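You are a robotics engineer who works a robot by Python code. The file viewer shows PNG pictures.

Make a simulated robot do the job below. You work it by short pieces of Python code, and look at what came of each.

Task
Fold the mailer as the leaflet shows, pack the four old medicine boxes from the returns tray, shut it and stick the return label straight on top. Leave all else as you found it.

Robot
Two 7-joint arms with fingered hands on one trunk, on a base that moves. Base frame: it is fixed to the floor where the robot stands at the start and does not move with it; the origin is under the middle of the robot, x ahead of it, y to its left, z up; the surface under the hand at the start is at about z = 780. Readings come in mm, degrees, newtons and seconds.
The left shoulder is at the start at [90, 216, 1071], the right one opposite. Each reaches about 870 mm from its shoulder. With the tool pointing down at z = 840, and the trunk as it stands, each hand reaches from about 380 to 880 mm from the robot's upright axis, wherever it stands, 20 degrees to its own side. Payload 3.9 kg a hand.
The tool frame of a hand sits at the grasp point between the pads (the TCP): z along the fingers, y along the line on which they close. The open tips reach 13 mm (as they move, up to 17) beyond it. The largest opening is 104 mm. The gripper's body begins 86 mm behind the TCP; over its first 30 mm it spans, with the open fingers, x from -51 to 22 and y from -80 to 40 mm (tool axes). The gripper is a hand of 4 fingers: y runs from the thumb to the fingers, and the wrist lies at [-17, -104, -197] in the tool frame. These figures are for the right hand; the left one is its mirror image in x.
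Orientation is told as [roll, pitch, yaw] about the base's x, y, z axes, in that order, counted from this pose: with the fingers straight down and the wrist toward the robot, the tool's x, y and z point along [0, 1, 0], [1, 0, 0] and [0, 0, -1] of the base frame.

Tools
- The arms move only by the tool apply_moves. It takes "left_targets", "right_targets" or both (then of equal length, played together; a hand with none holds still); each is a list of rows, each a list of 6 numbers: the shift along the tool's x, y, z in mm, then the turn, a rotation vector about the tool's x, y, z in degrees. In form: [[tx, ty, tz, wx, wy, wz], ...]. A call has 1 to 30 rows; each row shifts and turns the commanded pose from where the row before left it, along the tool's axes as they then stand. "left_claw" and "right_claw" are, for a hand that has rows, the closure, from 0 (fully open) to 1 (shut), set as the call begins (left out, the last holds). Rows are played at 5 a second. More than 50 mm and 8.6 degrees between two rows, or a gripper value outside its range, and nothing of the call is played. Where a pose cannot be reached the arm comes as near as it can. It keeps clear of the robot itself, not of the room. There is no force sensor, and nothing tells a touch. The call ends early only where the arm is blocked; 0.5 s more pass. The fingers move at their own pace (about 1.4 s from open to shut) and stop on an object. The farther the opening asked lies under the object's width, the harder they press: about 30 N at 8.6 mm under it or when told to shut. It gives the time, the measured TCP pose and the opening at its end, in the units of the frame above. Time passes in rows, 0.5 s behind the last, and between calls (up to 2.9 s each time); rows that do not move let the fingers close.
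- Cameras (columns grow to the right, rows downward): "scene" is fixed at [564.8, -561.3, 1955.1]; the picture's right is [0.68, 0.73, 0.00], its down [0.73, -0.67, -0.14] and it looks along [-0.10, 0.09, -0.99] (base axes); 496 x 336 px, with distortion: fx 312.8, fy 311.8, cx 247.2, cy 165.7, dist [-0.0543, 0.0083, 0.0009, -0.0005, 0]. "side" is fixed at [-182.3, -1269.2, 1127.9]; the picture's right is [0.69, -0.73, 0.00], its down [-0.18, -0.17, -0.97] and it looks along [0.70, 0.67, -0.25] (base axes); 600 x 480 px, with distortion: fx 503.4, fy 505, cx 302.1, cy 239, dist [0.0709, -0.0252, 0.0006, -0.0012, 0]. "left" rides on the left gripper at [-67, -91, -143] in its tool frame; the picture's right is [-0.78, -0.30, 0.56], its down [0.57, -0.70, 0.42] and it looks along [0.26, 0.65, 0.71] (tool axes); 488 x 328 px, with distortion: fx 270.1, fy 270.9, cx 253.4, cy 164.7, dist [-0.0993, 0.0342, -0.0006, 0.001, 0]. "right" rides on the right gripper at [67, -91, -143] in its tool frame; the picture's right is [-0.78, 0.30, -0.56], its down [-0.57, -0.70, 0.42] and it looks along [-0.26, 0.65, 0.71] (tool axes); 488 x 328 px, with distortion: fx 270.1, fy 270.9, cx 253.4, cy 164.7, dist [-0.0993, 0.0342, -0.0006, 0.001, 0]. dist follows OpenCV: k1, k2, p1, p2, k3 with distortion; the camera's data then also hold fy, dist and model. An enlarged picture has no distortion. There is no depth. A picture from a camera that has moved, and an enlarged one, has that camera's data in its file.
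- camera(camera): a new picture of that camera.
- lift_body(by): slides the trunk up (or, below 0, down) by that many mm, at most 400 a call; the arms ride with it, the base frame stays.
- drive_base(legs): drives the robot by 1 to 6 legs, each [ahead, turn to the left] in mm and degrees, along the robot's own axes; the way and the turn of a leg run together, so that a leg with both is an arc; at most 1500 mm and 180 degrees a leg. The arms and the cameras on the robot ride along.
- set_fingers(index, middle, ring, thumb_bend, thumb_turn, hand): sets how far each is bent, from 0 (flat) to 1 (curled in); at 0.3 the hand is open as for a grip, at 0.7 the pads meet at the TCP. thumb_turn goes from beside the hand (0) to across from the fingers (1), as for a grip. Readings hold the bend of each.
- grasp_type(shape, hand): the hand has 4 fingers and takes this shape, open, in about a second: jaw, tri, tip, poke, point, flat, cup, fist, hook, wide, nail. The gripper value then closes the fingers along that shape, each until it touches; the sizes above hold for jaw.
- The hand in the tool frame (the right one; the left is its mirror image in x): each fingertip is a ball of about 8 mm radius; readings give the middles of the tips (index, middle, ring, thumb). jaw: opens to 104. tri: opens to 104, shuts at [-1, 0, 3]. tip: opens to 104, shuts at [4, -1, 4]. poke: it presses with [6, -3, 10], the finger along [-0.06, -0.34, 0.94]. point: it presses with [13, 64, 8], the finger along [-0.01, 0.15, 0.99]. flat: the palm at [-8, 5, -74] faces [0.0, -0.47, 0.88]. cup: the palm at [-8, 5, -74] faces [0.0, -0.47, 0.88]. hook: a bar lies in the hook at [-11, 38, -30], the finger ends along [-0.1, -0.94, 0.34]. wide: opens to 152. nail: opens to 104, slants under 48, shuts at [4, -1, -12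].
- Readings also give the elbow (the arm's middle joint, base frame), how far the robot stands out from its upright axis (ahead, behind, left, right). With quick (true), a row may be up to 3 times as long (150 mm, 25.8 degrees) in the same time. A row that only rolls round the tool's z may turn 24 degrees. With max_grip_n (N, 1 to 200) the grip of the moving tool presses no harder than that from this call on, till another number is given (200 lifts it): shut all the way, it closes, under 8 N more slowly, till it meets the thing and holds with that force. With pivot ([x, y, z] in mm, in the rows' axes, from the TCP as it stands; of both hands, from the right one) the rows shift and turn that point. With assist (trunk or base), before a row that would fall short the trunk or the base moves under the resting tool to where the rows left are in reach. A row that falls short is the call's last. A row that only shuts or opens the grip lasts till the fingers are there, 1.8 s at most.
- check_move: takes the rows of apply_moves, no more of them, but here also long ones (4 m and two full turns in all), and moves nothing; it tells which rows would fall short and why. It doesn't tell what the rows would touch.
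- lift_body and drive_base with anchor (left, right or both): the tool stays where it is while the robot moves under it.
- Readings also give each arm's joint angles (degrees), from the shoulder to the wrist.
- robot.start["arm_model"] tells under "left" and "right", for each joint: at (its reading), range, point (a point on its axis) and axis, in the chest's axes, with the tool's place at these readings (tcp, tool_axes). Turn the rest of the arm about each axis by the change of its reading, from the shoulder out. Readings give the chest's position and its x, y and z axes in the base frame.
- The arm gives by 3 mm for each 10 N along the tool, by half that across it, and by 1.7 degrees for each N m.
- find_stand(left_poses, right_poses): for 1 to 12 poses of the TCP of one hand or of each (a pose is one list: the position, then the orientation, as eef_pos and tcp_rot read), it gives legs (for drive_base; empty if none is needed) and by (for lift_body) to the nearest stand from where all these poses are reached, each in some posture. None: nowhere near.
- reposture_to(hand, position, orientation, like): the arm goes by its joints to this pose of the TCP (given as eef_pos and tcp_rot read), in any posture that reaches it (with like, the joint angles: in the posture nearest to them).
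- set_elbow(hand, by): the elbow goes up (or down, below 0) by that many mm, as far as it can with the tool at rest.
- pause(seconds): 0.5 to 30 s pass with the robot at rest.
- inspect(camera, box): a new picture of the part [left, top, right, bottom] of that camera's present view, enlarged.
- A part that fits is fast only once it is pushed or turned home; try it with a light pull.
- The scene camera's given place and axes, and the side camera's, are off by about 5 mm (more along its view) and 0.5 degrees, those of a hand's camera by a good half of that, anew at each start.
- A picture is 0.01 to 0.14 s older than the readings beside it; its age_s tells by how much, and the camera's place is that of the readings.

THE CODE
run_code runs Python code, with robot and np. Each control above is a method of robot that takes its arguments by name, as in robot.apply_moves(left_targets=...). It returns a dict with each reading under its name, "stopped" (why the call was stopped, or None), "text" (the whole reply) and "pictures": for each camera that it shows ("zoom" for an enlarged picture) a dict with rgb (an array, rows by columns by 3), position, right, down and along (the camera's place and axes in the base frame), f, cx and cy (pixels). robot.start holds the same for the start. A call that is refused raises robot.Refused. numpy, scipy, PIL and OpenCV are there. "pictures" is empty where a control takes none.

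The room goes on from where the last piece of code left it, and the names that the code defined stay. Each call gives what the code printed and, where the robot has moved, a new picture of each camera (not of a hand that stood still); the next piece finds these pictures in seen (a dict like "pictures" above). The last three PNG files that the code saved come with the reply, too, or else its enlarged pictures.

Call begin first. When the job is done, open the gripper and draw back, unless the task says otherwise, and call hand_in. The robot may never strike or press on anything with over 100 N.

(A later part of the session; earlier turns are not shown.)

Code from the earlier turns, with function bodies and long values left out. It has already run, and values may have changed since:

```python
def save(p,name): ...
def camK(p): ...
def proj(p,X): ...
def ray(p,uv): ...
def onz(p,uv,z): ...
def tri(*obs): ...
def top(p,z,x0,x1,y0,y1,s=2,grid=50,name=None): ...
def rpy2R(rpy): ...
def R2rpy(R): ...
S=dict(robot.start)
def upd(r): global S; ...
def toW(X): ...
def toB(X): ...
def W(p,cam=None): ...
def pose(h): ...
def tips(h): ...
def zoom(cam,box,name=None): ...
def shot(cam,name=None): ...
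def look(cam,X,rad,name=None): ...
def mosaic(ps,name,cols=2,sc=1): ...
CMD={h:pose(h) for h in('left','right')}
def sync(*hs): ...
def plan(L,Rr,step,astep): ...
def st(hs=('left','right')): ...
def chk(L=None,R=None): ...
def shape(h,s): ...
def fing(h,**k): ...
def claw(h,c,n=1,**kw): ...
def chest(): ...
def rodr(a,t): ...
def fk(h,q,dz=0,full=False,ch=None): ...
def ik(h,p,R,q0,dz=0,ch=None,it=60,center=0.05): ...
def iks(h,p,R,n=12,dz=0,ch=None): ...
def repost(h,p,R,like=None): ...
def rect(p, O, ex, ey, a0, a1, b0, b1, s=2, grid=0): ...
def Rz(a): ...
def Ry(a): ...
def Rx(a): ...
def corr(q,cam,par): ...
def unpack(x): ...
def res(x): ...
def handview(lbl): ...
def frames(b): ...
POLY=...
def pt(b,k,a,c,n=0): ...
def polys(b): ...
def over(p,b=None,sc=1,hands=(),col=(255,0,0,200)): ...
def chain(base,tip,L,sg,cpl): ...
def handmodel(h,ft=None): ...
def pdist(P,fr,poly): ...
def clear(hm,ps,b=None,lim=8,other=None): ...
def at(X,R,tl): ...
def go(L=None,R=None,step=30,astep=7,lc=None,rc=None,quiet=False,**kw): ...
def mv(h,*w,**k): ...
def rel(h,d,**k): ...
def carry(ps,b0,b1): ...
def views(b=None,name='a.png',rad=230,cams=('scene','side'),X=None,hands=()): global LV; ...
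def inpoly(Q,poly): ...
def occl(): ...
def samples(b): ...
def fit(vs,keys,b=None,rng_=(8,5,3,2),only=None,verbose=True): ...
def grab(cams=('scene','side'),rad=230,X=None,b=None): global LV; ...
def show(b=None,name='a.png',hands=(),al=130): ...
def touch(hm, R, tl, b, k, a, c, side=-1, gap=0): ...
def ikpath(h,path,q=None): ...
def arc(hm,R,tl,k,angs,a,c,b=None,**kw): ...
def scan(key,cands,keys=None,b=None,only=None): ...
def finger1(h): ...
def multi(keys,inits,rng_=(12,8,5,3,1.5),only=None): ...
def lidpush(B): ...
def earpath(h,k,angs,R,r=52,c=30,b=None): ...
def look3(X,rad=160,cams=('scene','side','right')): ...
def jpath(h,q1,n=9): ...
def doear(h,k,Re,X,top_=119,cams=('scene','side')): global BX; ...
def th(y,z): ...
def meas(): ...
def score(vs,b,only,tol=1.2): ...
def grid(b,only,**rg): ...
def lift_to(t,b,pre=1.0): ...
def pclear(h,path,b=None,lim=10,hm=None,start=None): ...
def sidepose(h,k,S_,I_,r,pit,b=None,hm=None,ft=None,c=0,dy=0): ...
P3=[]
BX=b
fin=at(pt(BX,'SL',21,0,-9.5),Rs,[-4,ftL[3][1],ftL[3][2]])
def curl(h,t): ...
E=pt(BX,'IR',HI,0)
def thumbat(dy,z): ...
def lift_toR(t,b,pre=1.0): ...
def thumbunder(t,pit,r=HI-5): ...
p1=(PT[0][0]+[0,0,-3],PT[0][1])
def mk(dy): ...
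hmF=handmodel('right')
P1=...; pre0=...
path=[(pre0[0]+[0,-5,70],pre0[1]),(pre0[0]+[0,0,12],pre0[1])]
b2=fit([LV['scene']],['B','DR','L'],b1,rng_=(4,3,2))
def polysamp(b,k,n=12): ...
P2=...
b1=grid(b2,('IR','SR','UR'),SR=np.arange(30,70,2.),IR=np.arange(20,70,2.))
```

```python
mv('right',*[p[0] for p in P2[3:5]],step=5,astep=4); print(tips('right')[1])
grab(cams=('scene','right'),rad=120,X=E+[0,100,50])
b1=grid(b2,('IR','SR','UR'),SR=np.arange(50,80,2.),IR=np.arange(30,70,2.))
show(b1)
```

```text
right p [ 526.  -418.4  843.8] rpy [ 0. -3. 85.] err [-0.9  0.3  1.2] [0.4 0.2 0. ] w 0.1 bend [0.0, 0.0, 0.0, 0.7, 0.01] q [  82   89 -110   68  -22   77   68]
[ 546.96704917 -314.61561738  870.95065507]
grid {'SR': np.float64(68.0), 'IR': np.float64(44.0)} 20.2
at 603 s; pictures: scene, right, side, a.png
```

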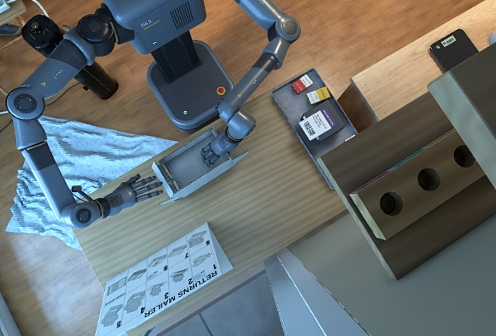

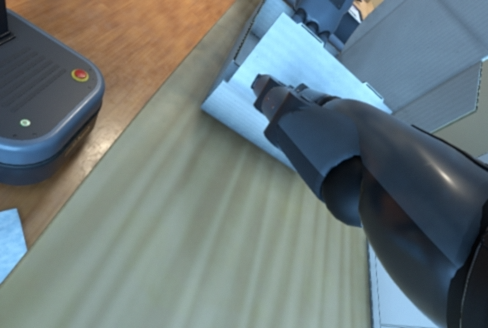

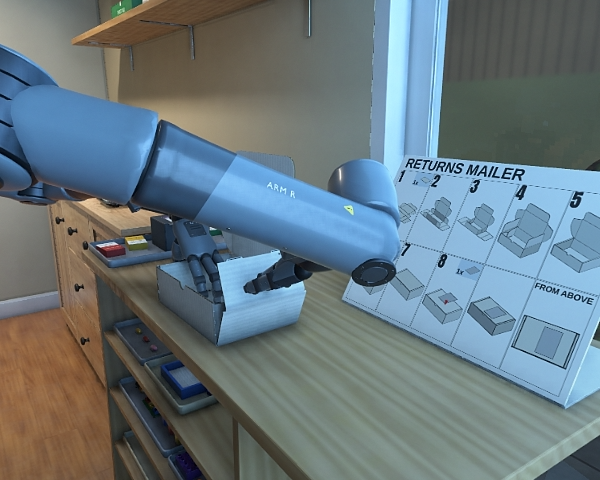

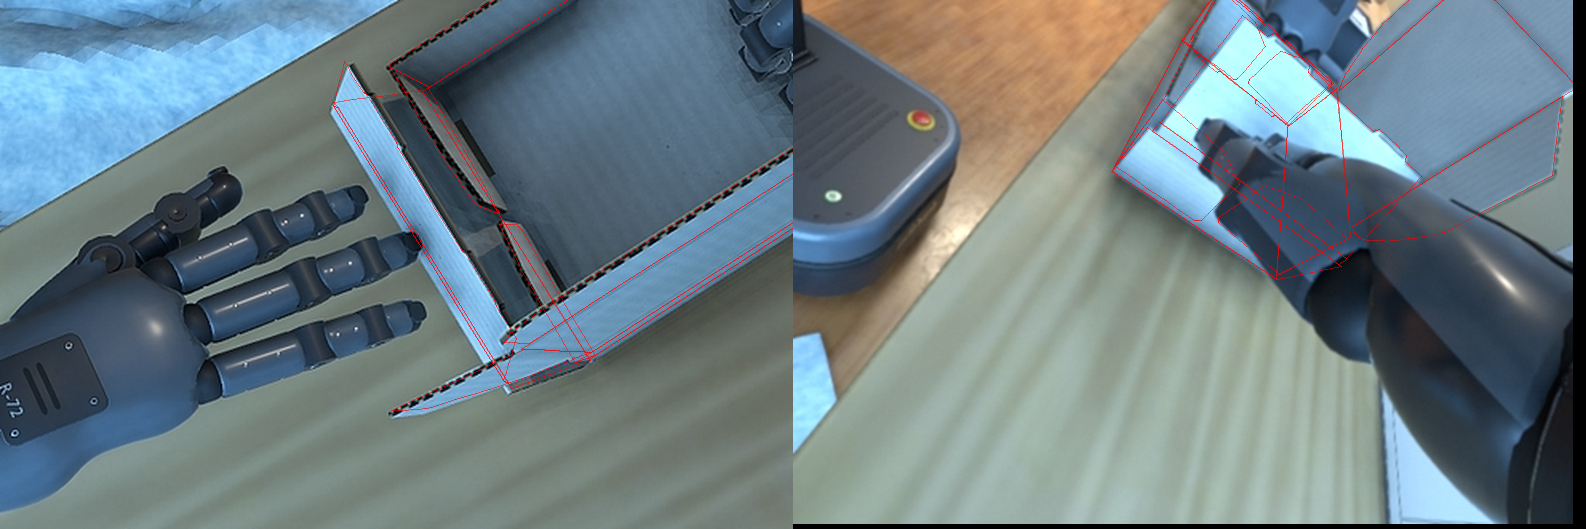

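```python
mv('right',*[p[0] for p in P2[5:]],step=5,astep=4); print(tips('right')[1])
fing('right',thumb_bend=0.68,thumb_turn=1); fing('right',thumb_bend=0.68,thumb_turn=1)
ftG=np.array(S['right_fingertips']);hmG=handmodel('right');print(ftG,S['right_bend'])
yw=np.radians(BX['yaw']);nb=np.array([-np.sin(yw),np.cos(yw),0]);Mm=np.eye(3)-2*np.outer(nb,nb);cB=np.array([BX['x'],BX['y'],0])
def mirror(ps): return (cB+Mm@(ps[0]-cB),Mm@ps[1]@np.diag([-1,1,1.]))
print(type(P3),len(P3),[type(x) for x in P3[0]])
for p in P3:
    q=p[0] if isinstance(p[1],dict) else p
    m_=mirror(q);print(np.round(m_[0]),R2rpy(m_[1]))
print('fin',np.round(mirror(fin)[0],1),R2rpy(mirror(fin)[1]), 'p1',np.round(mirror(p1)[0],1) if isinstance(p1,tuple) else None)
Q3=[sidepose('right','R',90,I_,r_,0,c=c_) for I_,r_,c_ in [(42,22,8),(42,22,-8)]]
print([np.round(q[0][0]) for q in Q3],CMD['right'][0])
```

```text
right p [ 530.6 -388.5  852.6] rpy [ 0. -1. 88.] err [-1.2  0.4 -0.5] [ 0.8 -0.  -0.1] w 0.1 bend [0.0, 0.01, 0.0, 0.7, 0.01] q [  85   88 -109   72  -26   76   72]
[ 545.70184451 -284.79424274  873.25717631]
[[ 15.9  95.3 -24.2]
 [-11.1 104.5 -19.2]
 [-39.1  97.7 -24.3]
 [ 20.4 -10.6   0. ]] [0.0, 0.0, 0.0, 0.4, 0.87]
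<class 'list'> 5 [<class 'numpy.ndarray'>, <class 'numpy.ndarray'>]
[ 547. -379.  859.] [ 0.          0.         91.40057373]
[ 547. -367.  861.] [ 0.          0.         91.40057373]
[ 546. -354.  856.] [ 0.          0.         91.40057373]
[ 546. -345.  848.] [ 0.          0.         91.40057373]
[ 546. -339.  836.] [ 0.          0.         91.40057373]
fin [ 551.8 -283.1  803.7] [ 0.          0.         91.40057373] p1 [541.8  47.8 783.8]
[array([ 545., -378.,  860.]), array([ 529., -379.,  860.])] [ 531.84364255 -388.91173296  853.07292792]
at 608 s; pictures: scene, right, side
```

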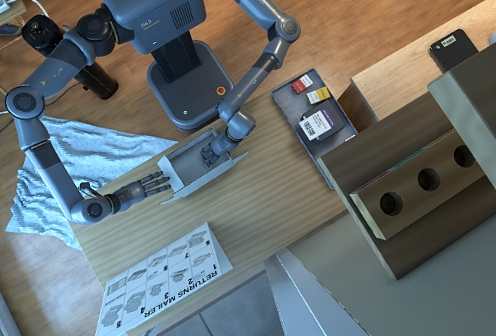

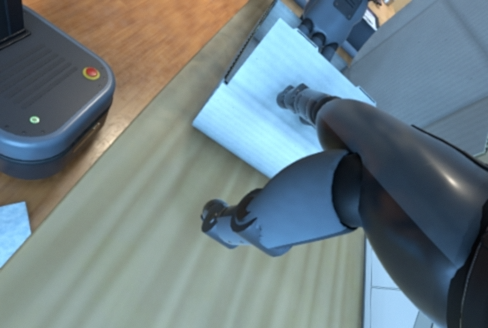

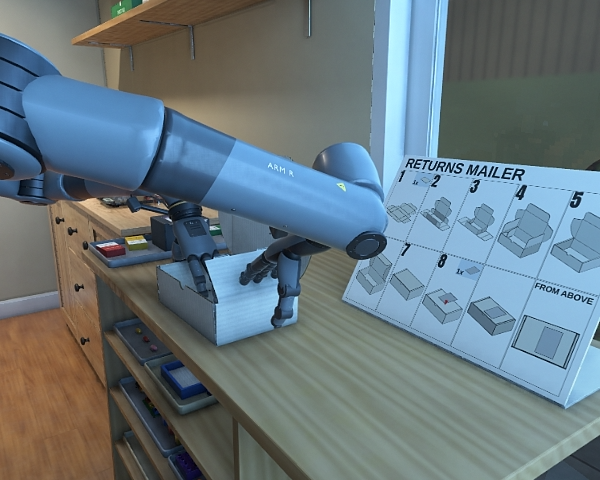

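```python
fing('right',thumb_bend=0.68,thumb_turn=1)
ftG=np.array(S['right_fingertips']);hmG=handmodel('right');print(ftG,S['right_bend'])
Q3=[sidepose('right','R',90,I_,r_,0,c=8) for I_,r_ in [(42,22),(55,30),(70,36),(85,40),(100,44)]]
for q in Q3: print(np.round(q[0][0]),clear(hmG,q[0],q[1],other=(handmodel('left'),pose('left'))))
mv('right',*[q[0] for q in Q3],step=6,astep=4); print(tips('right'),S['right_bend'])
grab(cams=('scene','side','left'),rad=120,X=pt(BX,'base',0,-100,60))
b1=grid(b2,('IR','SR','UR'),SR=np.arange(76,96,2.),IR=np.arange(70,130,3.))
show(b1)
```

```text
[[ 15.9  95.3 -24.2]
 [-11.1 104.5 -19.2]
 [-39.1  97.7 -24.3]
 [  2.3  -7.7   1.4]] [0.0, 0.0, 0.0, 0.41, 1.0]
[ 545. -378.  860.] {'IR': ('midT', -0.0)}
[ 544. -366.  861.] {'IR': ('midT', -0.0)}
[ 544. -354.  857.] {'IR': ('midT', -0.0)}
[ 544. -345.  848.] {'IR': ('midT', -0.0)}
[ 544. -338.  837.] {'IR': ('midT', -0.0)}
right p [ 543.8 -335.9  837.2] rpy [-0. -1. 91.] err [-0.3  2.4  0.7] [ 0.7 -0.1 -0.3] w 93.1 bend [0.0, 0.0, 0.0, 0.4, 1.0] q [  84   84 -108   74  -27   72   75]
[[ 526.85419527 -241.1041065   862.53468862]
 [ 553.84412404 -229.7721616   858.61668273]
 [ 581.82581597 -238.13086608  862.7599877 ]
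 [ 542.59657484 -345.7149309   834.87817217]] [0.0, 0.0, 0.0, 0.4, 1.0]
grid {'SR': np.float64(88.0), 'IR': np.float64(94.0)} 20.5
at 612 s; pictures: scene, right, side, a.png
```

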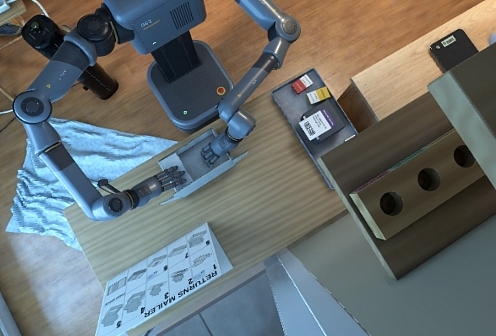

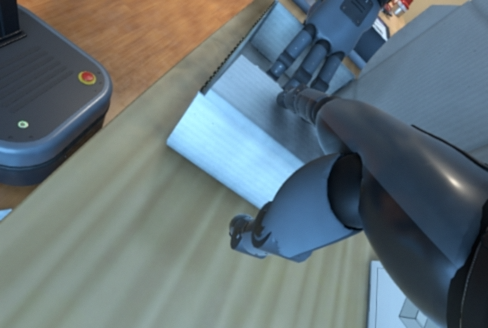

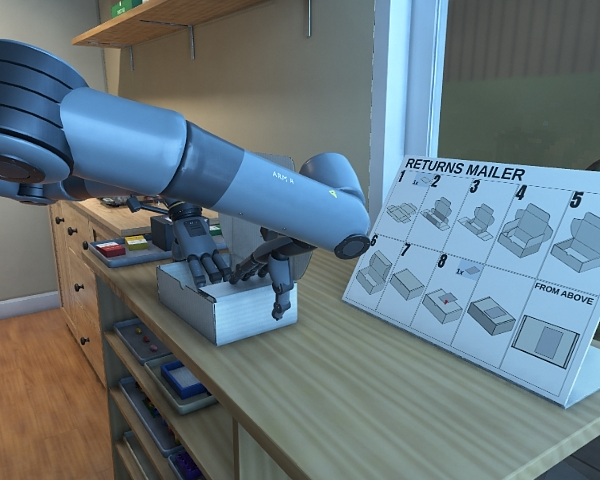

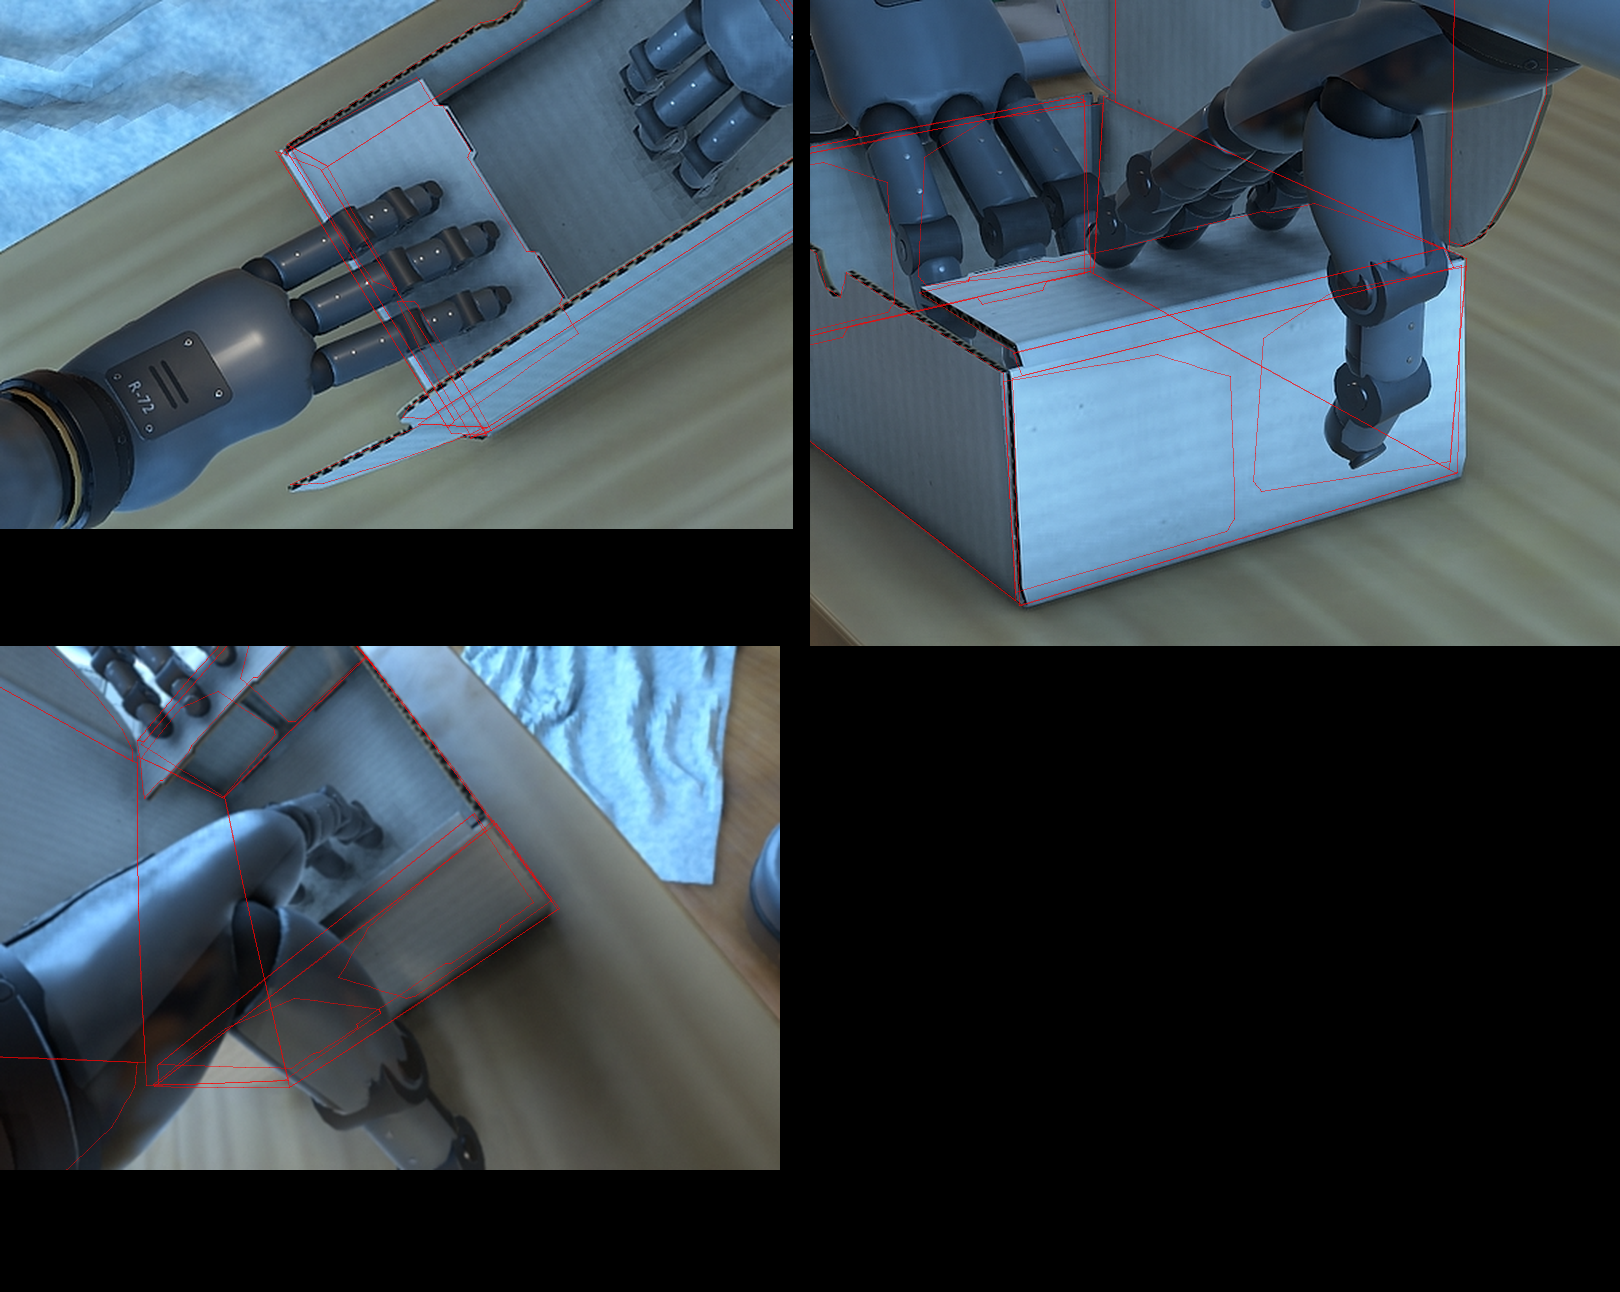

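```python
BX['SR']=90
RsR=rpy2R([0,0,90+BX['yaw']])
finR=at(pt(BX,'SR',21,0,-9.5),RsR,[4,ftG[3][1],ftG[3][2]]);print(finR[0],mirror(fin)[0])
def fp(o,u): return (finR[0]+[0,-o,u],RsR)
rel('right',[0,8,-10],step=5)
mv('right',fp(22,8),step=5); print(tips('right'))
curl('right',0.1); mv('right',fp(16,10),step=5,quiet=True)
curl('right',0.2); mv('right',fp(8,12),step=5); print(tips('right'))
grab(cams=('scene','side','left'),rad=120,X=pt(BX,'base',0,-100,60))
b1=grid(b2,('IR','SR','UR'),SR=np.arange(76,96,2.),IR=np.arange(100,160,3.))
show(b1)
```

```text
[ 550.33285041 -285.8595794   803.9       ] [ 551.81497524 -283.12127165  803.7       ]
right p [ 545.2 -328.7  829.8] rpy [-0. -1. 91.] err [1.1 1.6 3.3] [ 0.7 -0.1 -0.3] w 93.6 bend [0.0, 0.0, 0.0, 0.4, 1.0] q [  84   83 -108   76  -27   70   75]
right p [ 550.8 -305.1  813.4] rpy [ 0. -1. 91.] err [0.5 2.7 1.5] [ 0.6  0.  -0.2] w 93.7 bend [0.0, 0.0, 0.0, 0.4, 1.0] q [  83   81 -107   76  -27   67   76]
[[ 532.91787996 -209.48368424  838.40502252]
 [ 559.88581426 -198.50895045  834.2162592 ]
 [ 589.18681514 -206.597199    838.52805496]
 [ 549.60708824 -314.90749267  811.09749714]]
0.1 [88.4, 92.1, 88.0, -9.8] [0.07, 0.1, 0.08, 0.42, 1.0]
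0.2 [76.8, 76.2, 76.8, -9.3] [0.16, 0.2, 0.17, 0.69, 1.0]
right p [ 549.6 -292.9  817.4] rpy [ 0. -0. 91.] err [-0.7  1.   1.5] [ 0.4  0.  -0.3] w 71.8 bend [0.19, 0.2, 0.2, 0.68, 1.0] q [  84   80 -107   78  -28   66   78]
[[ 535.25850356 -219.38271907  822.61440435]
 [ 559.93061951 -216.59075579  817.83197447]
 [ 585.25573279 -218.85633751  822.2144141 ]
 [ 549.33895617 -303.38756068  814.82675769]]
grid {'SR': np.float64(76.0), 'IR': np.float64(127.0)} 19.3
at 619 s; pictures: scene, right, side, a.png
```

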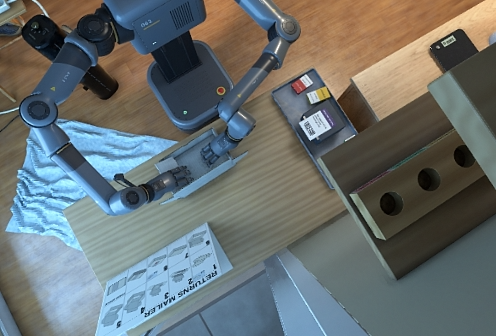

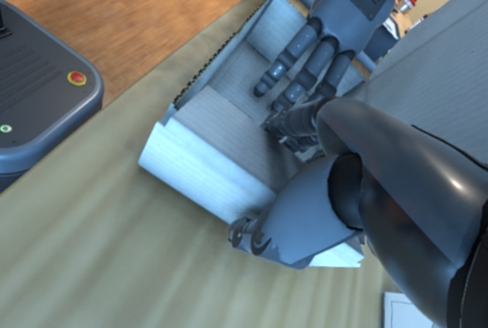

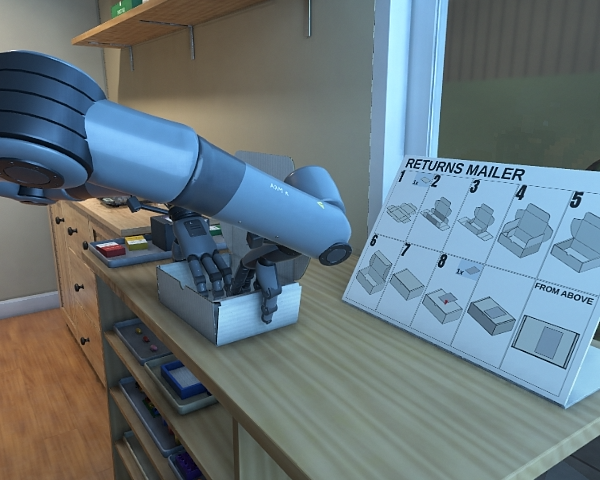

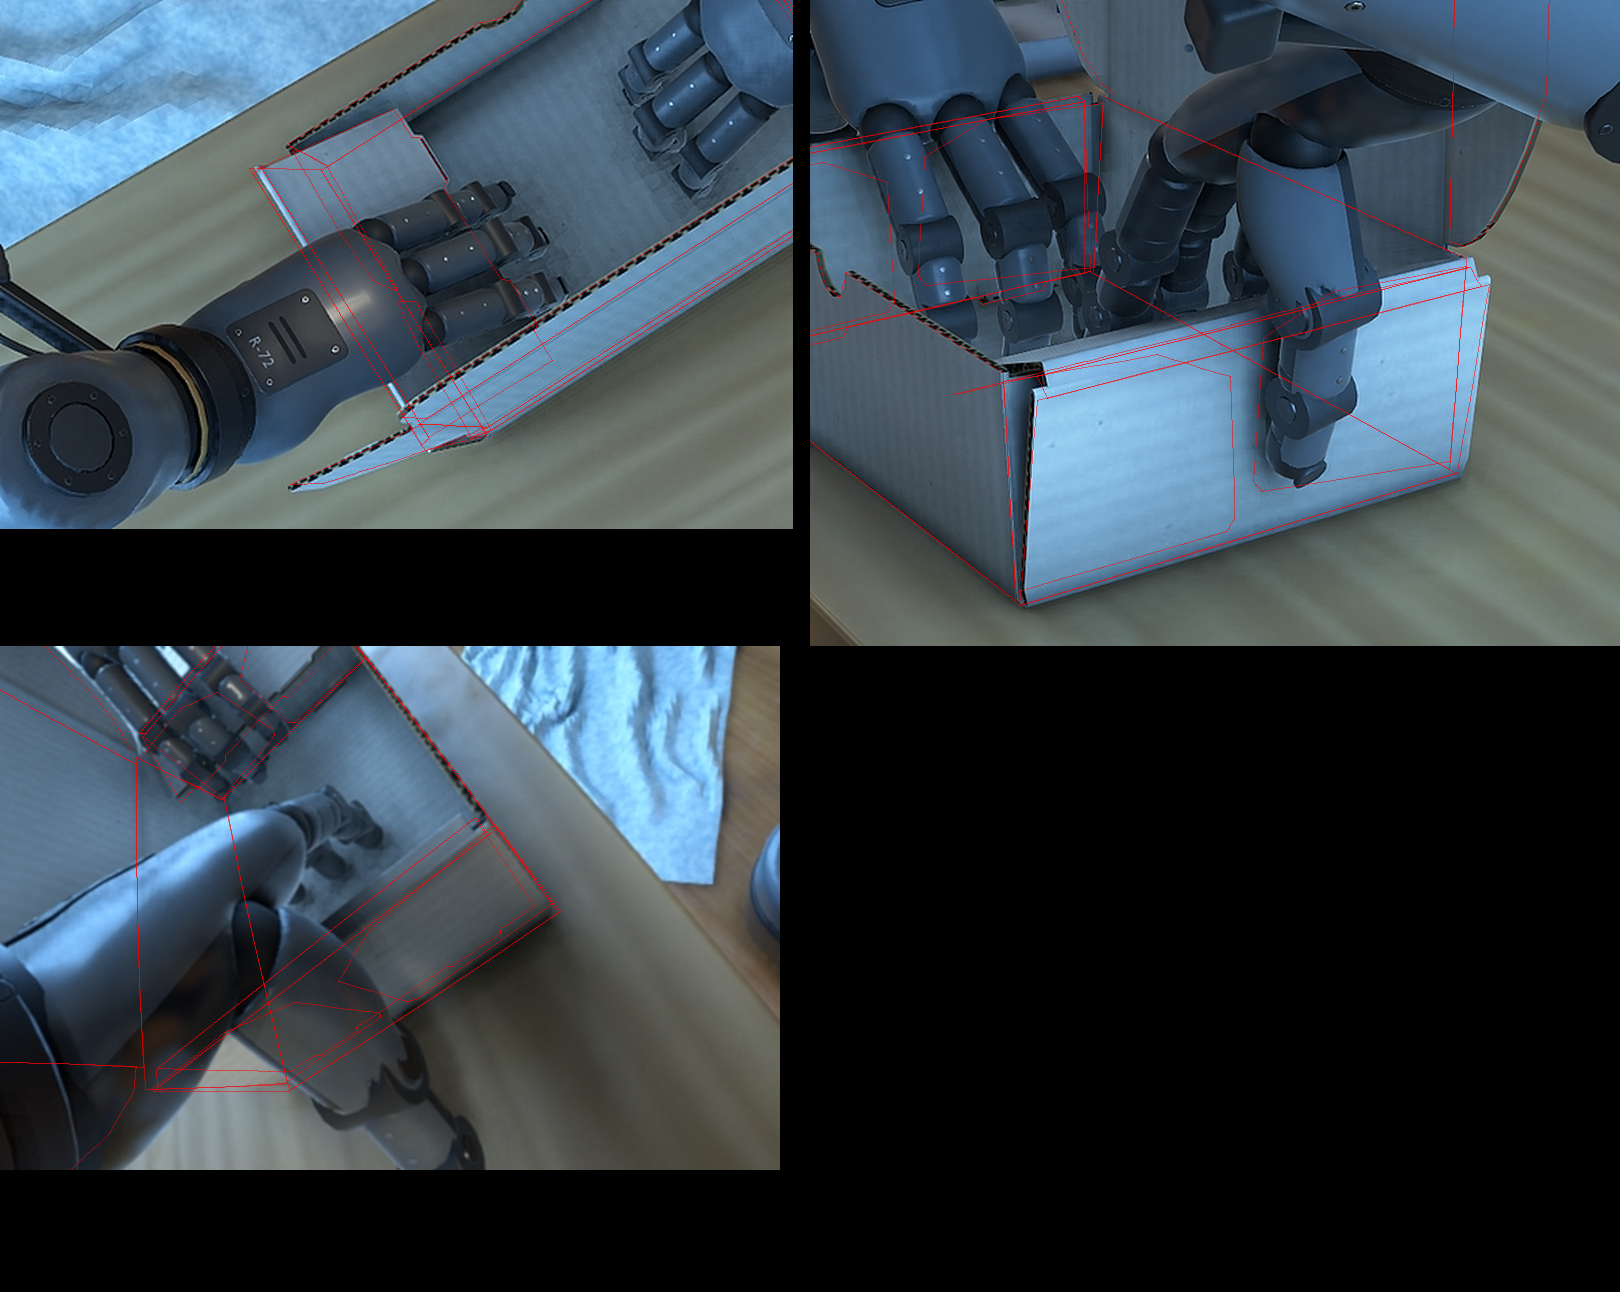

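```python
finR=(finR[0]+[0,2,0],RsR)
mv('right',fp(4,11),step=5,quiet=True)
curl('right',0.3); mv('right',fp(1,10),step=5,quiet=True)
curl('right',0.4); mv('right',fp(-1,4),step=5); print(tips('right'))
grab(cams=('scene','side','left'),rad=120,X=pt(BX,'base',0,-100,60))
b1=grid(b2,('IR','SR','UR'),SR=np.arange(76,96,2.),IR=np.arange(110,176,3.))
show(b1)
```

```text
0.3 [67.5, 60.1, 59.6, -13.5] [0.23, 0.3, 0.31, 0.69, 1.0]
0.4 [63.8, 46.5, 53.4, -16.6] [0.26, 0.4, 0.35, 0.39, 1.0]
right p [ 550.2 -281.2  812.8] rpy [-0. -0. 91.] err [-0.1  1.7  4.9] [ 0.5 -0.1 -0.3] w 65.5 bend [0.27, 0.4, 0.35, 0.39, 1.0] q [  83   80 -107   79  -28   64   79]
[[ 536.53962771 -218.18627455  812.42799163]
 [ 561.11787005 -234.49898766  808.82585413]
 [ 583.04548138 -228.20798555  813.31730751]
 [ 552.07585275 -297.39545605  808.3608947 ]]
grid {'SR': np.float64(78.0), 'IR': np.float64(125.0)} 19.1
at 624 s; pictures: scene, right, side, a.png
```

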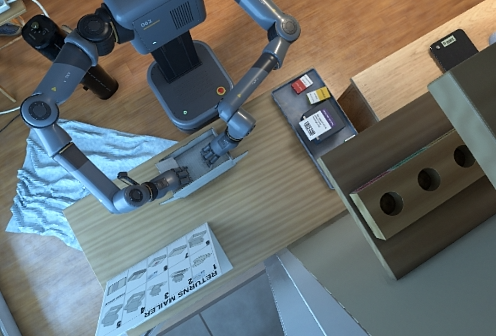

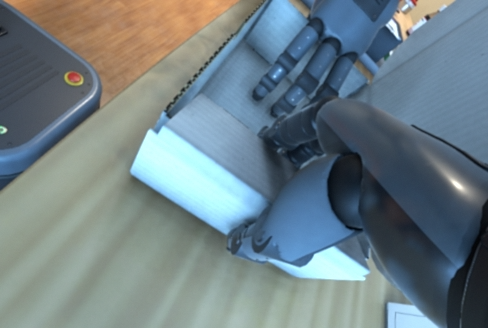

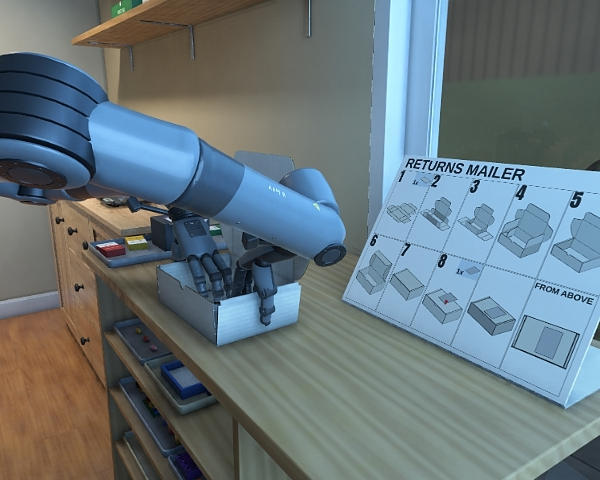

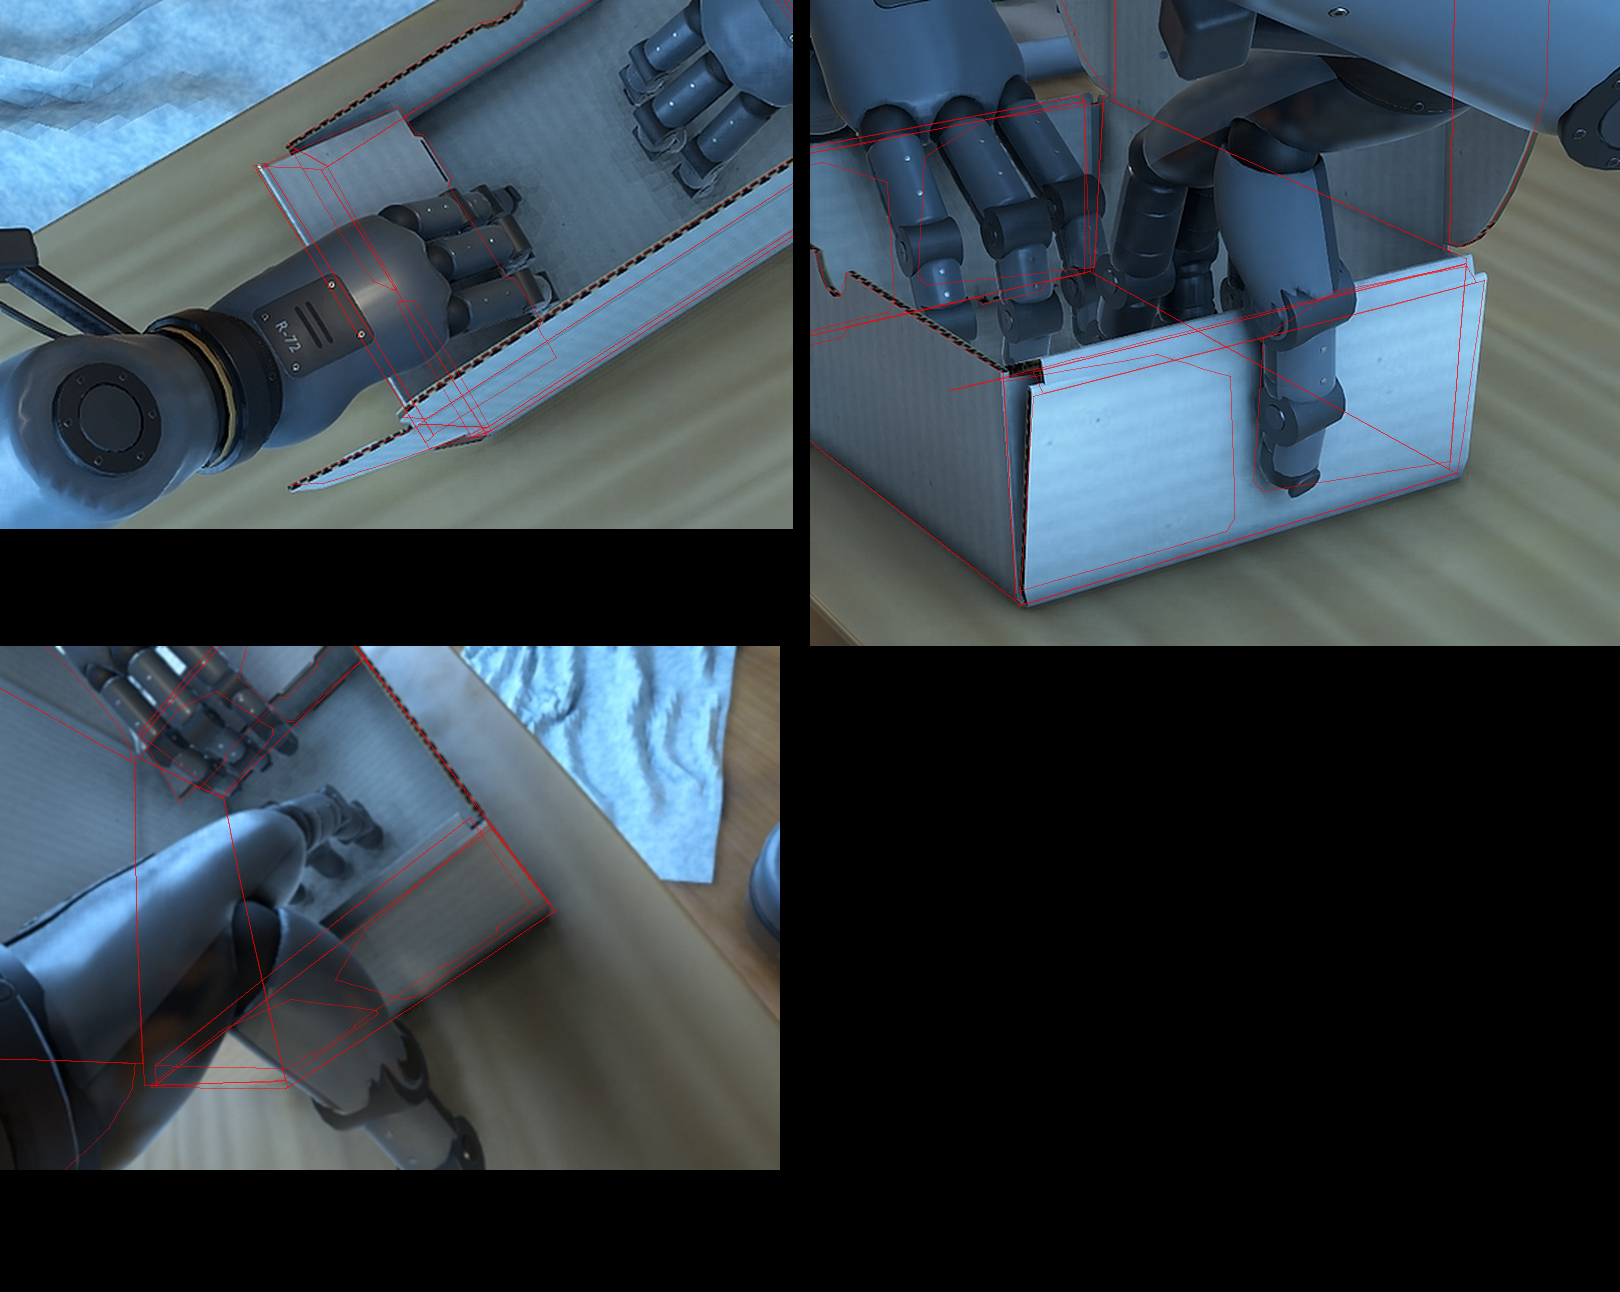

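```python
curl('right',0.25)
mv('right',fp(0,18),fp(0,34),step=5); print(tips('right'),S['right_bend'],S['right_fingertips'][3])
fing('right',thumb_bend=0.68)
print(tips('right'),S['right_bend'],S['right_fingertips'][3])
grab(cams=('scene','side','left'),rad=120,X=pt(BX,'base',0,-100,60))
b1=grid(b2,('IR','SR','UR'),SR=np.arange(76,96,2.),IR=np.arange(90,150,3.))
show(b1)
```

```text
0.25 [60.7, 68.2, 66.6, -18.5] [0.29, 0.25, 0.26, 0.67, 1.0]
right p [ 550.3 -283.   839.3] rpy [-0. -0. 91.] err [-0.1  0.9  1.4] [ 0.2 -0.1 -0.3] w 77.0 bend [0.23, 0.25, 0.26, 0.69, 1.0] q [  86   81 -107   79  -29   66   81]
[[ 536.65258544 -215.31761584  840.21414624]
 [ 561.15248542 -214.6500032   837.05832715]
 [ 584.4605813  -216.02114302  841.39337527]
 [ 552.00794305 -305.33755551  833.12447384]] [0.23, 0.25, 0.26, 0.69, 1.0] [-1.5, -22.4, 6.1]
[[ 536.82226082 -219.49956026  838.78796824]
 [ 561.17077278 -214.24211265  837.53928479]
 [ 584.4787894  -215.60568434  841.87714525]
 [ 554.33613601 -306.01383959  834.66563286]] [0.28, 0.25, 0.26, 0.67, 1.0] [-3.8, -23.5, 5.2]
grid {'SR': np.float64(76.0), 'IR': np.float64(99.0)} 16.1
at 628 s; pictures: scene, right, side, a.png
```

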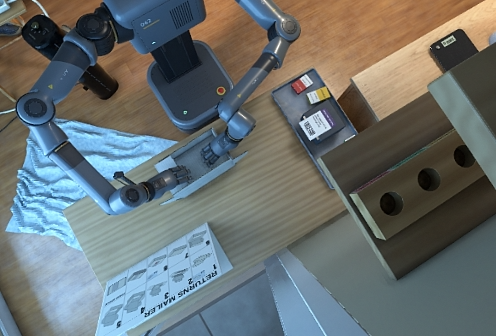

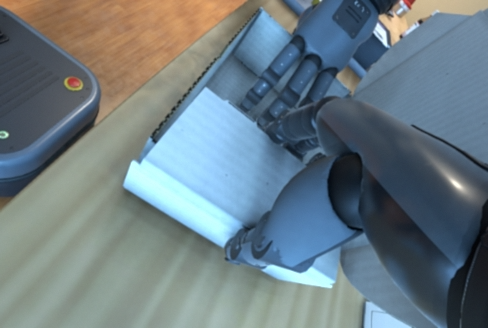

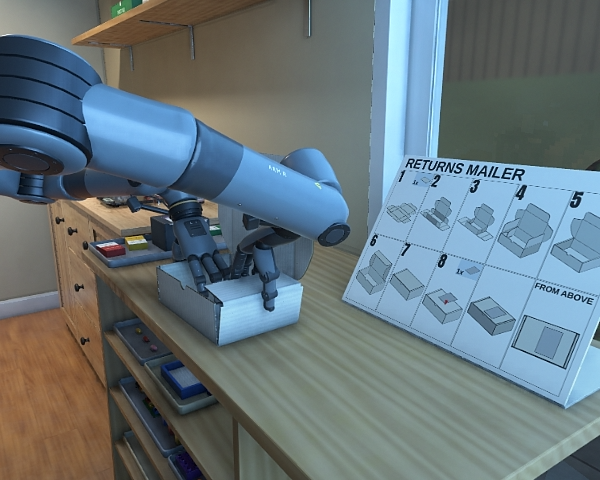

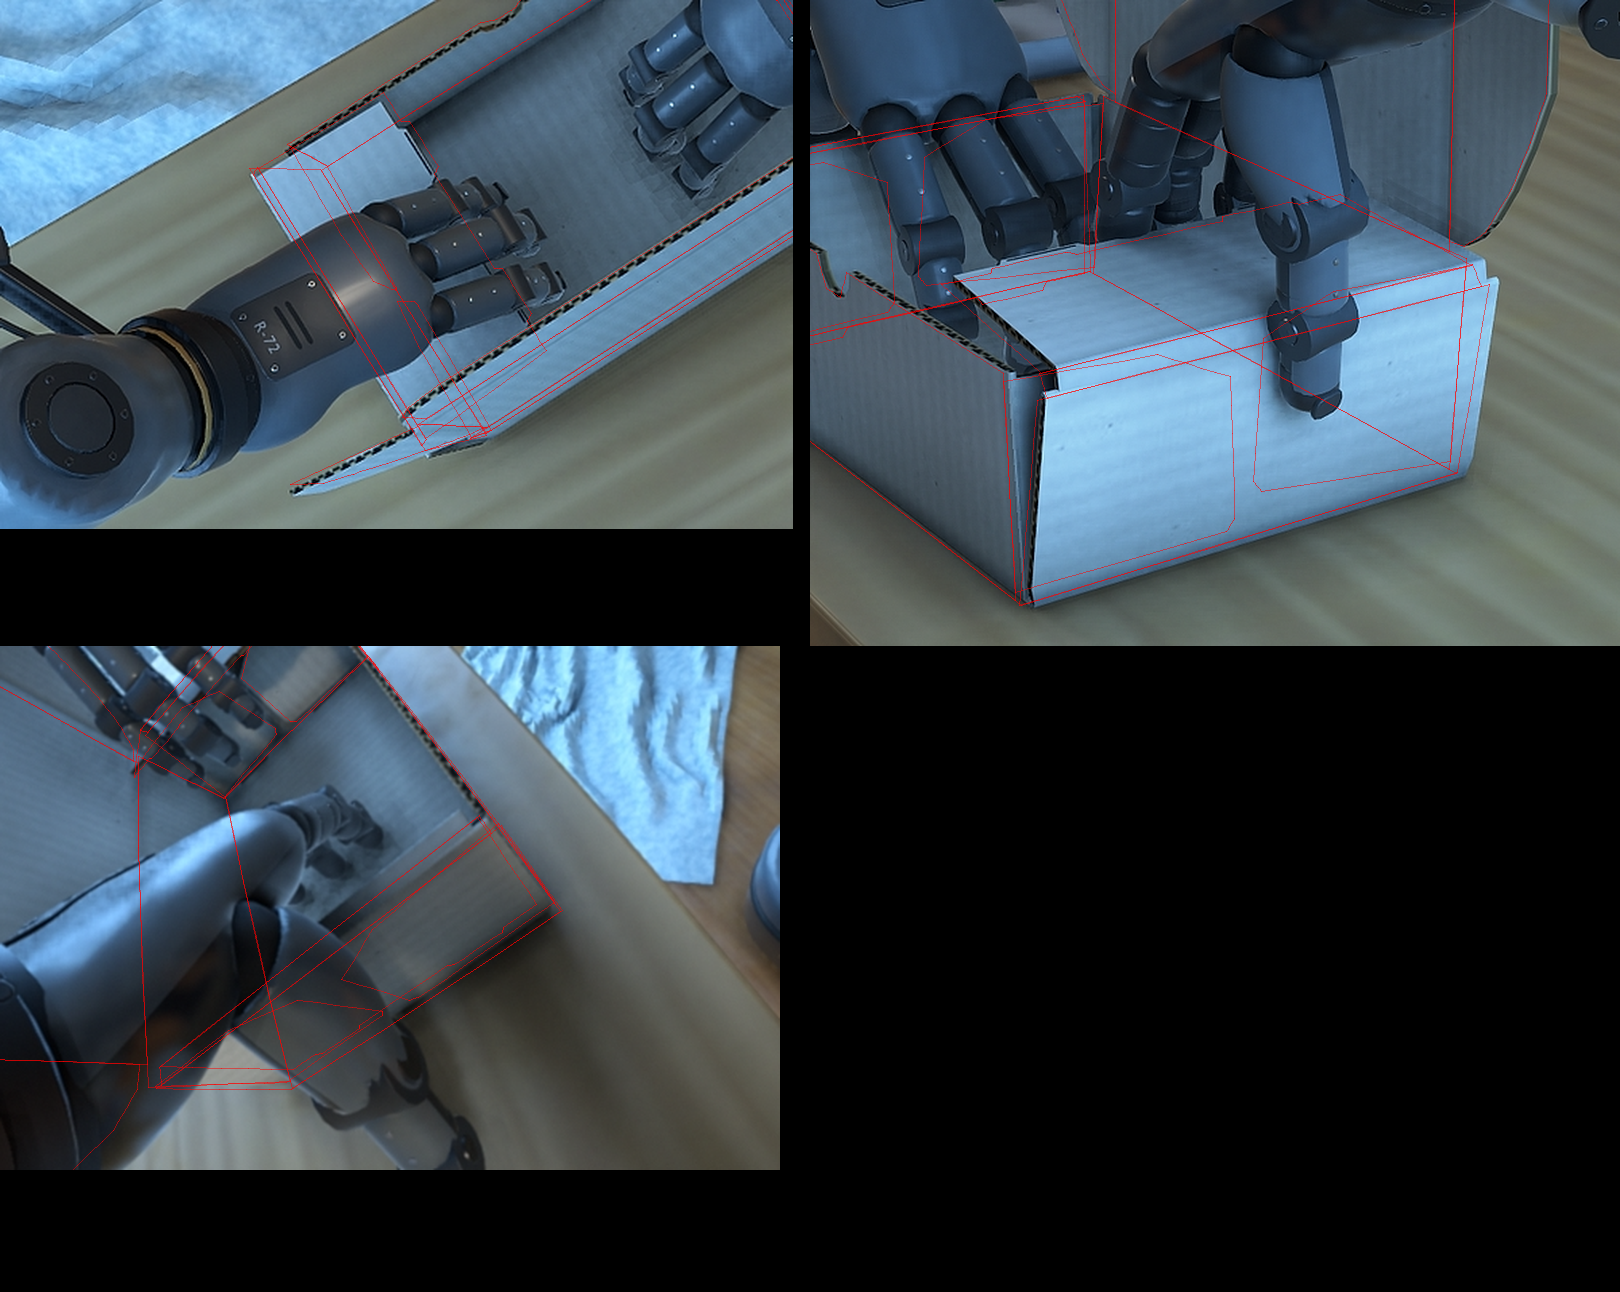

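```python
curl('right',0.05)
fing('right',thumb_bend=0.68)
print(tips('right'),S['right_bend'],S['right_fingertips'][3])
tt_=np.array([0,0.1,0.2,0.25,0.3,0.4,0.45,0.6,0.7]);ty_=np.array([104.5,92,76.2,68.2,60,46.5,40,21,7]);tz_=np.array([-19,-10,-1,2,4,4,4,5,4.])
TH_=np.array([2.,-8.5,1.5])
def rollpose(I_,r_,pit,push=1.5):
    b=dict(BX,SR=90,IR=I_);F=pt(b,'IR',r_,0,-9.5);Rq=rpy2R([0,pit,90+BX['yaw']])
    yT=pt(b,'SR',30,0,-9.5)[1]+push
    best=None
    for t in np.arange(0,0.7,0.005):
        tl=np.array([2,np.interp(t,tt_,ty_),np.interp(t,tt_,tz_)])
        ps=at(F,Rq,tl);T=ps[0]+Rq@TH_
        if best is None or abs(T[1]-yT)<best[0]: best=(abs(T[1]-yT),t,ps,T,F)
    ps=best[2];ps=(np.array([finR[0][0],ps[0][1],ps[0][2]]),ps[1])
    return ps,round(best[1],2),best[3],F,b
RP=[]
for I_,r_,pit in [(95,45,-24),(110,45,-17),(125,45,-9),(140,45,-3),(152,45,0),(163,46,0),(172,47,0)]:
    o=rollpose(I_,r_,pit);RP.append(o);print(I_,np.round(o[0][0]),o[1],np.round(o[2]),np.round(o[3]))
print(chk(R=[o[0] for o in RP]))
grab(cams=('scene','side'),rad=120,X=pt(BX,'base',0,-100,60))
b1=grid(b2,('IR','SR','UR'),SR=np.arange(76,96,2.),IR=np.arange(80,130,3.))
show(b1)
```

```text
0.05 [91.0, 100.1, 90.8, -23.9] [0.05, 0.05, 0.06, 0.14, 1.0]
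[[ 533.38990965 -191.0808471   857.54809001]
 [ 561.08721426 -181.6091545   851.3443527 ]
 [ 587.08944644 -190.62158836  856.94077633]
 [ 558.7900808  -326.964355    834.97612541]] [0.05, 0.05, 0.06, 0.32, 1.0] [-7.6, -45.3, 3.3]
95 [ 550. -285.  841.] 0.34 [ 546. -292.  836.] [ 546. -233.  860.]
110 [ 550. -284.  836.] 0.36 [ 546. -292.  832.] [ 545. -233.  847.]
125 [ 550. -284.  831.] 0.38 [ 546. -292.  828.] [ 546. -236.  835.]
140 [ 550. -283.  825.] 0.44 [ 546. -292.  823.] [ 546. -241.  824.]
152 [ 550. -283.  820.] 0.48 [ 546. -292.  819.] [ 546. -248.  816.]
163 [ 550. -284.  814.] 0.54 [ 546. -292.  812.] [ 546. -255.  809.]
172 [ 550. -283.  810.] 0.59 [ 546. -292.  808.] [ 546. -261.  805.]
every row is in reach
right fingertips at the last pose, as now bent (base frame): [[322.0, -615.0, 830.0], [350.0, -612.0, 824.0], [375.0, -625.0, 829.0], [319.0, -754.0, 807.0]]
grid {'SR': np.float64(80.0), 'IR': np.float64(89.0)} 12.6
at 631 s; pictures: scene, right, side, a.png
```

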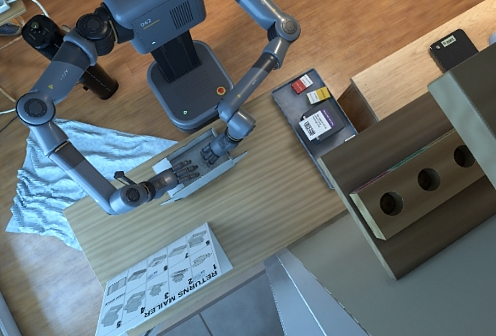

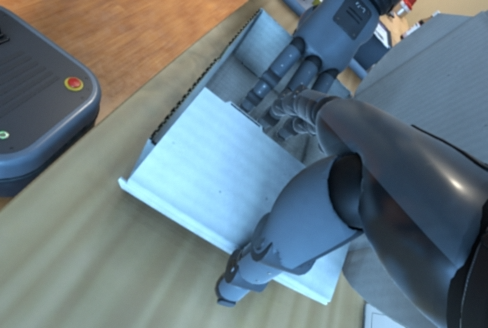

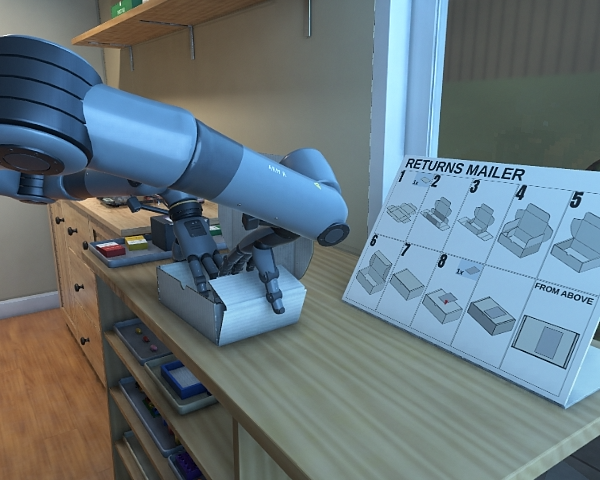

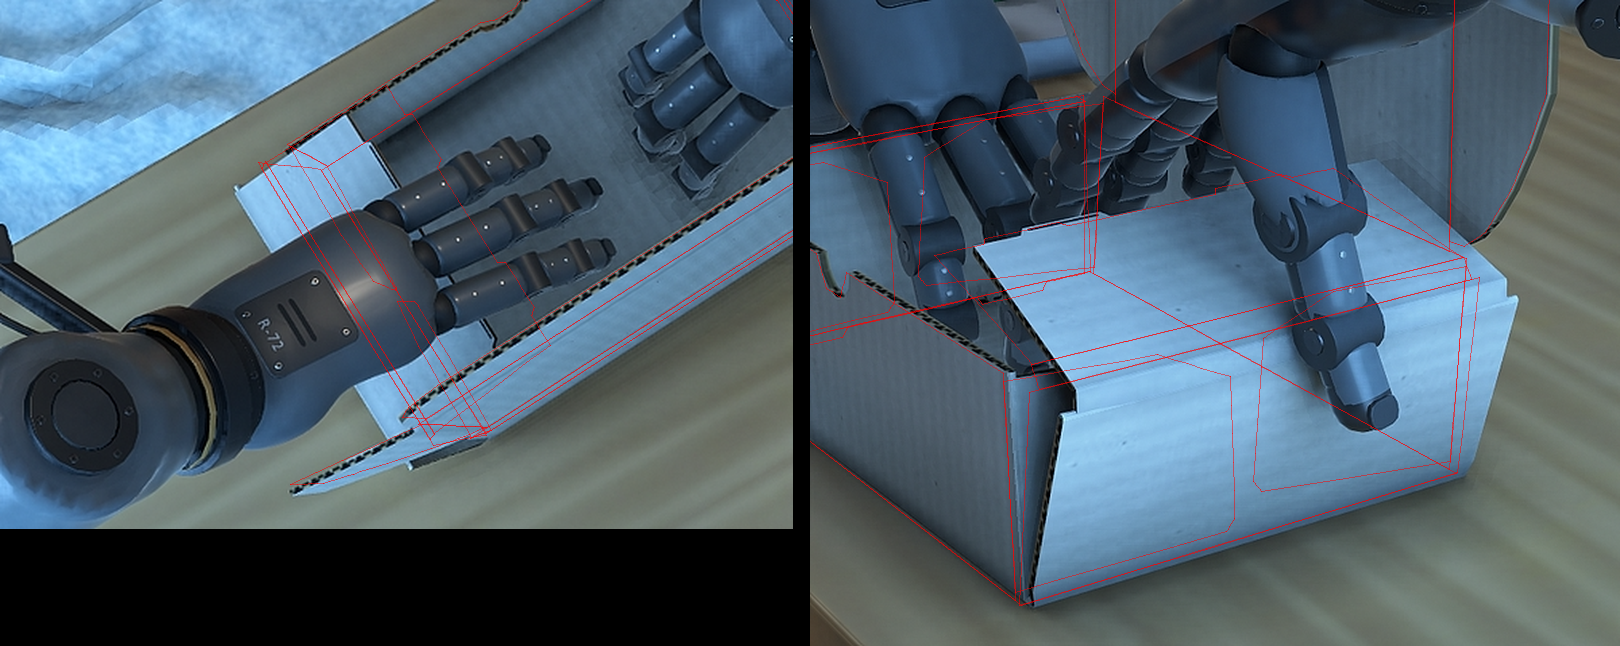

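```python
upd(robot.pause(seconds=1)); print(S['right_bend'],S['right_fingertips'][3])
for i in range(3):
    fing('right',thumb_bend=0.68,thumb_turn=1); print(S['right_bend'],S['right_fingertips'][3]); 
print(S['text'])
look('side',pt(BX,'base',0,-100,60),100,'z0.png')
```

```text
[0.05, 0.05, 0.06, 0.32, 1.0] [-7.2, -45.4, 4.1]
[0.05, 0.05, 0.06, 0.32, 0.99] [3.5, -25.1, 7.3]
[0.05, 0.05, 0.06, 0.32, 0.96] [4.4, -34.4, 5.7]
[0.05, 0.05, 0.06, 0.32, 1.0] [0.0, -24.8, 5.9]
time: 636.1
left_eef_pos: [351.0, -481.2, 788.3]
left_tcp_rot: [0.7, 7.7, -100.5]
left_gripper_width: 151.7
left_shape: wide
left_bend: [0.14, 0.16, 0.13, 0.0, 0.96]
left_fingertips: [[-14.3, 81.5, -15.5], [11.1, 84.1, -13.7], [37.0, 83.5, -17.5], [-0.1, -84.1, -14.3]]
left_joint angles: [63.3, 34.0, -59.4, 97.2, 81.1, -69.2, -20.7]
left_elbow: [237.4, -85.4, 976.1]
right_eef_pos: [321.6, -708.1, 838.6]
right_tcp_rot: [-0.1, -0.3, 79.2]
right_gripper_width: 104.3
right_shape: fingers
right_bend: [0.05, 0.05, 0.06, 0.32, 1.0]
right_fingertips: [[15.9, 91.1, -17.7], [-11.7, 100.1, -12.3], [-37.6, 90.8, -17.9], [0.0, -24.8, 5.9]]
right_joint angles: [85.8, 81.0, -106.6, 79.4, -29.0, 66.2, 81.1]
right_elbow: [-14.0, -816.0, 1128.9]
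trunk travel left (down, up): [-506.0, 434.0]
robot x, y, heading: [-161.8, -322.1, -11.2]
stands out: [607.0, 238.0, 378.0, 532.0]
chest position: [-164.3, -320.2, 1054.4]
chest axes: [[0.9811, -0.1935, 0.0011], [0.1935, 0.9811, -0.0002], [-0.0011, 0.0004, 1.0]]
at 636 s; pictures: scene, right, side, z0.png
```

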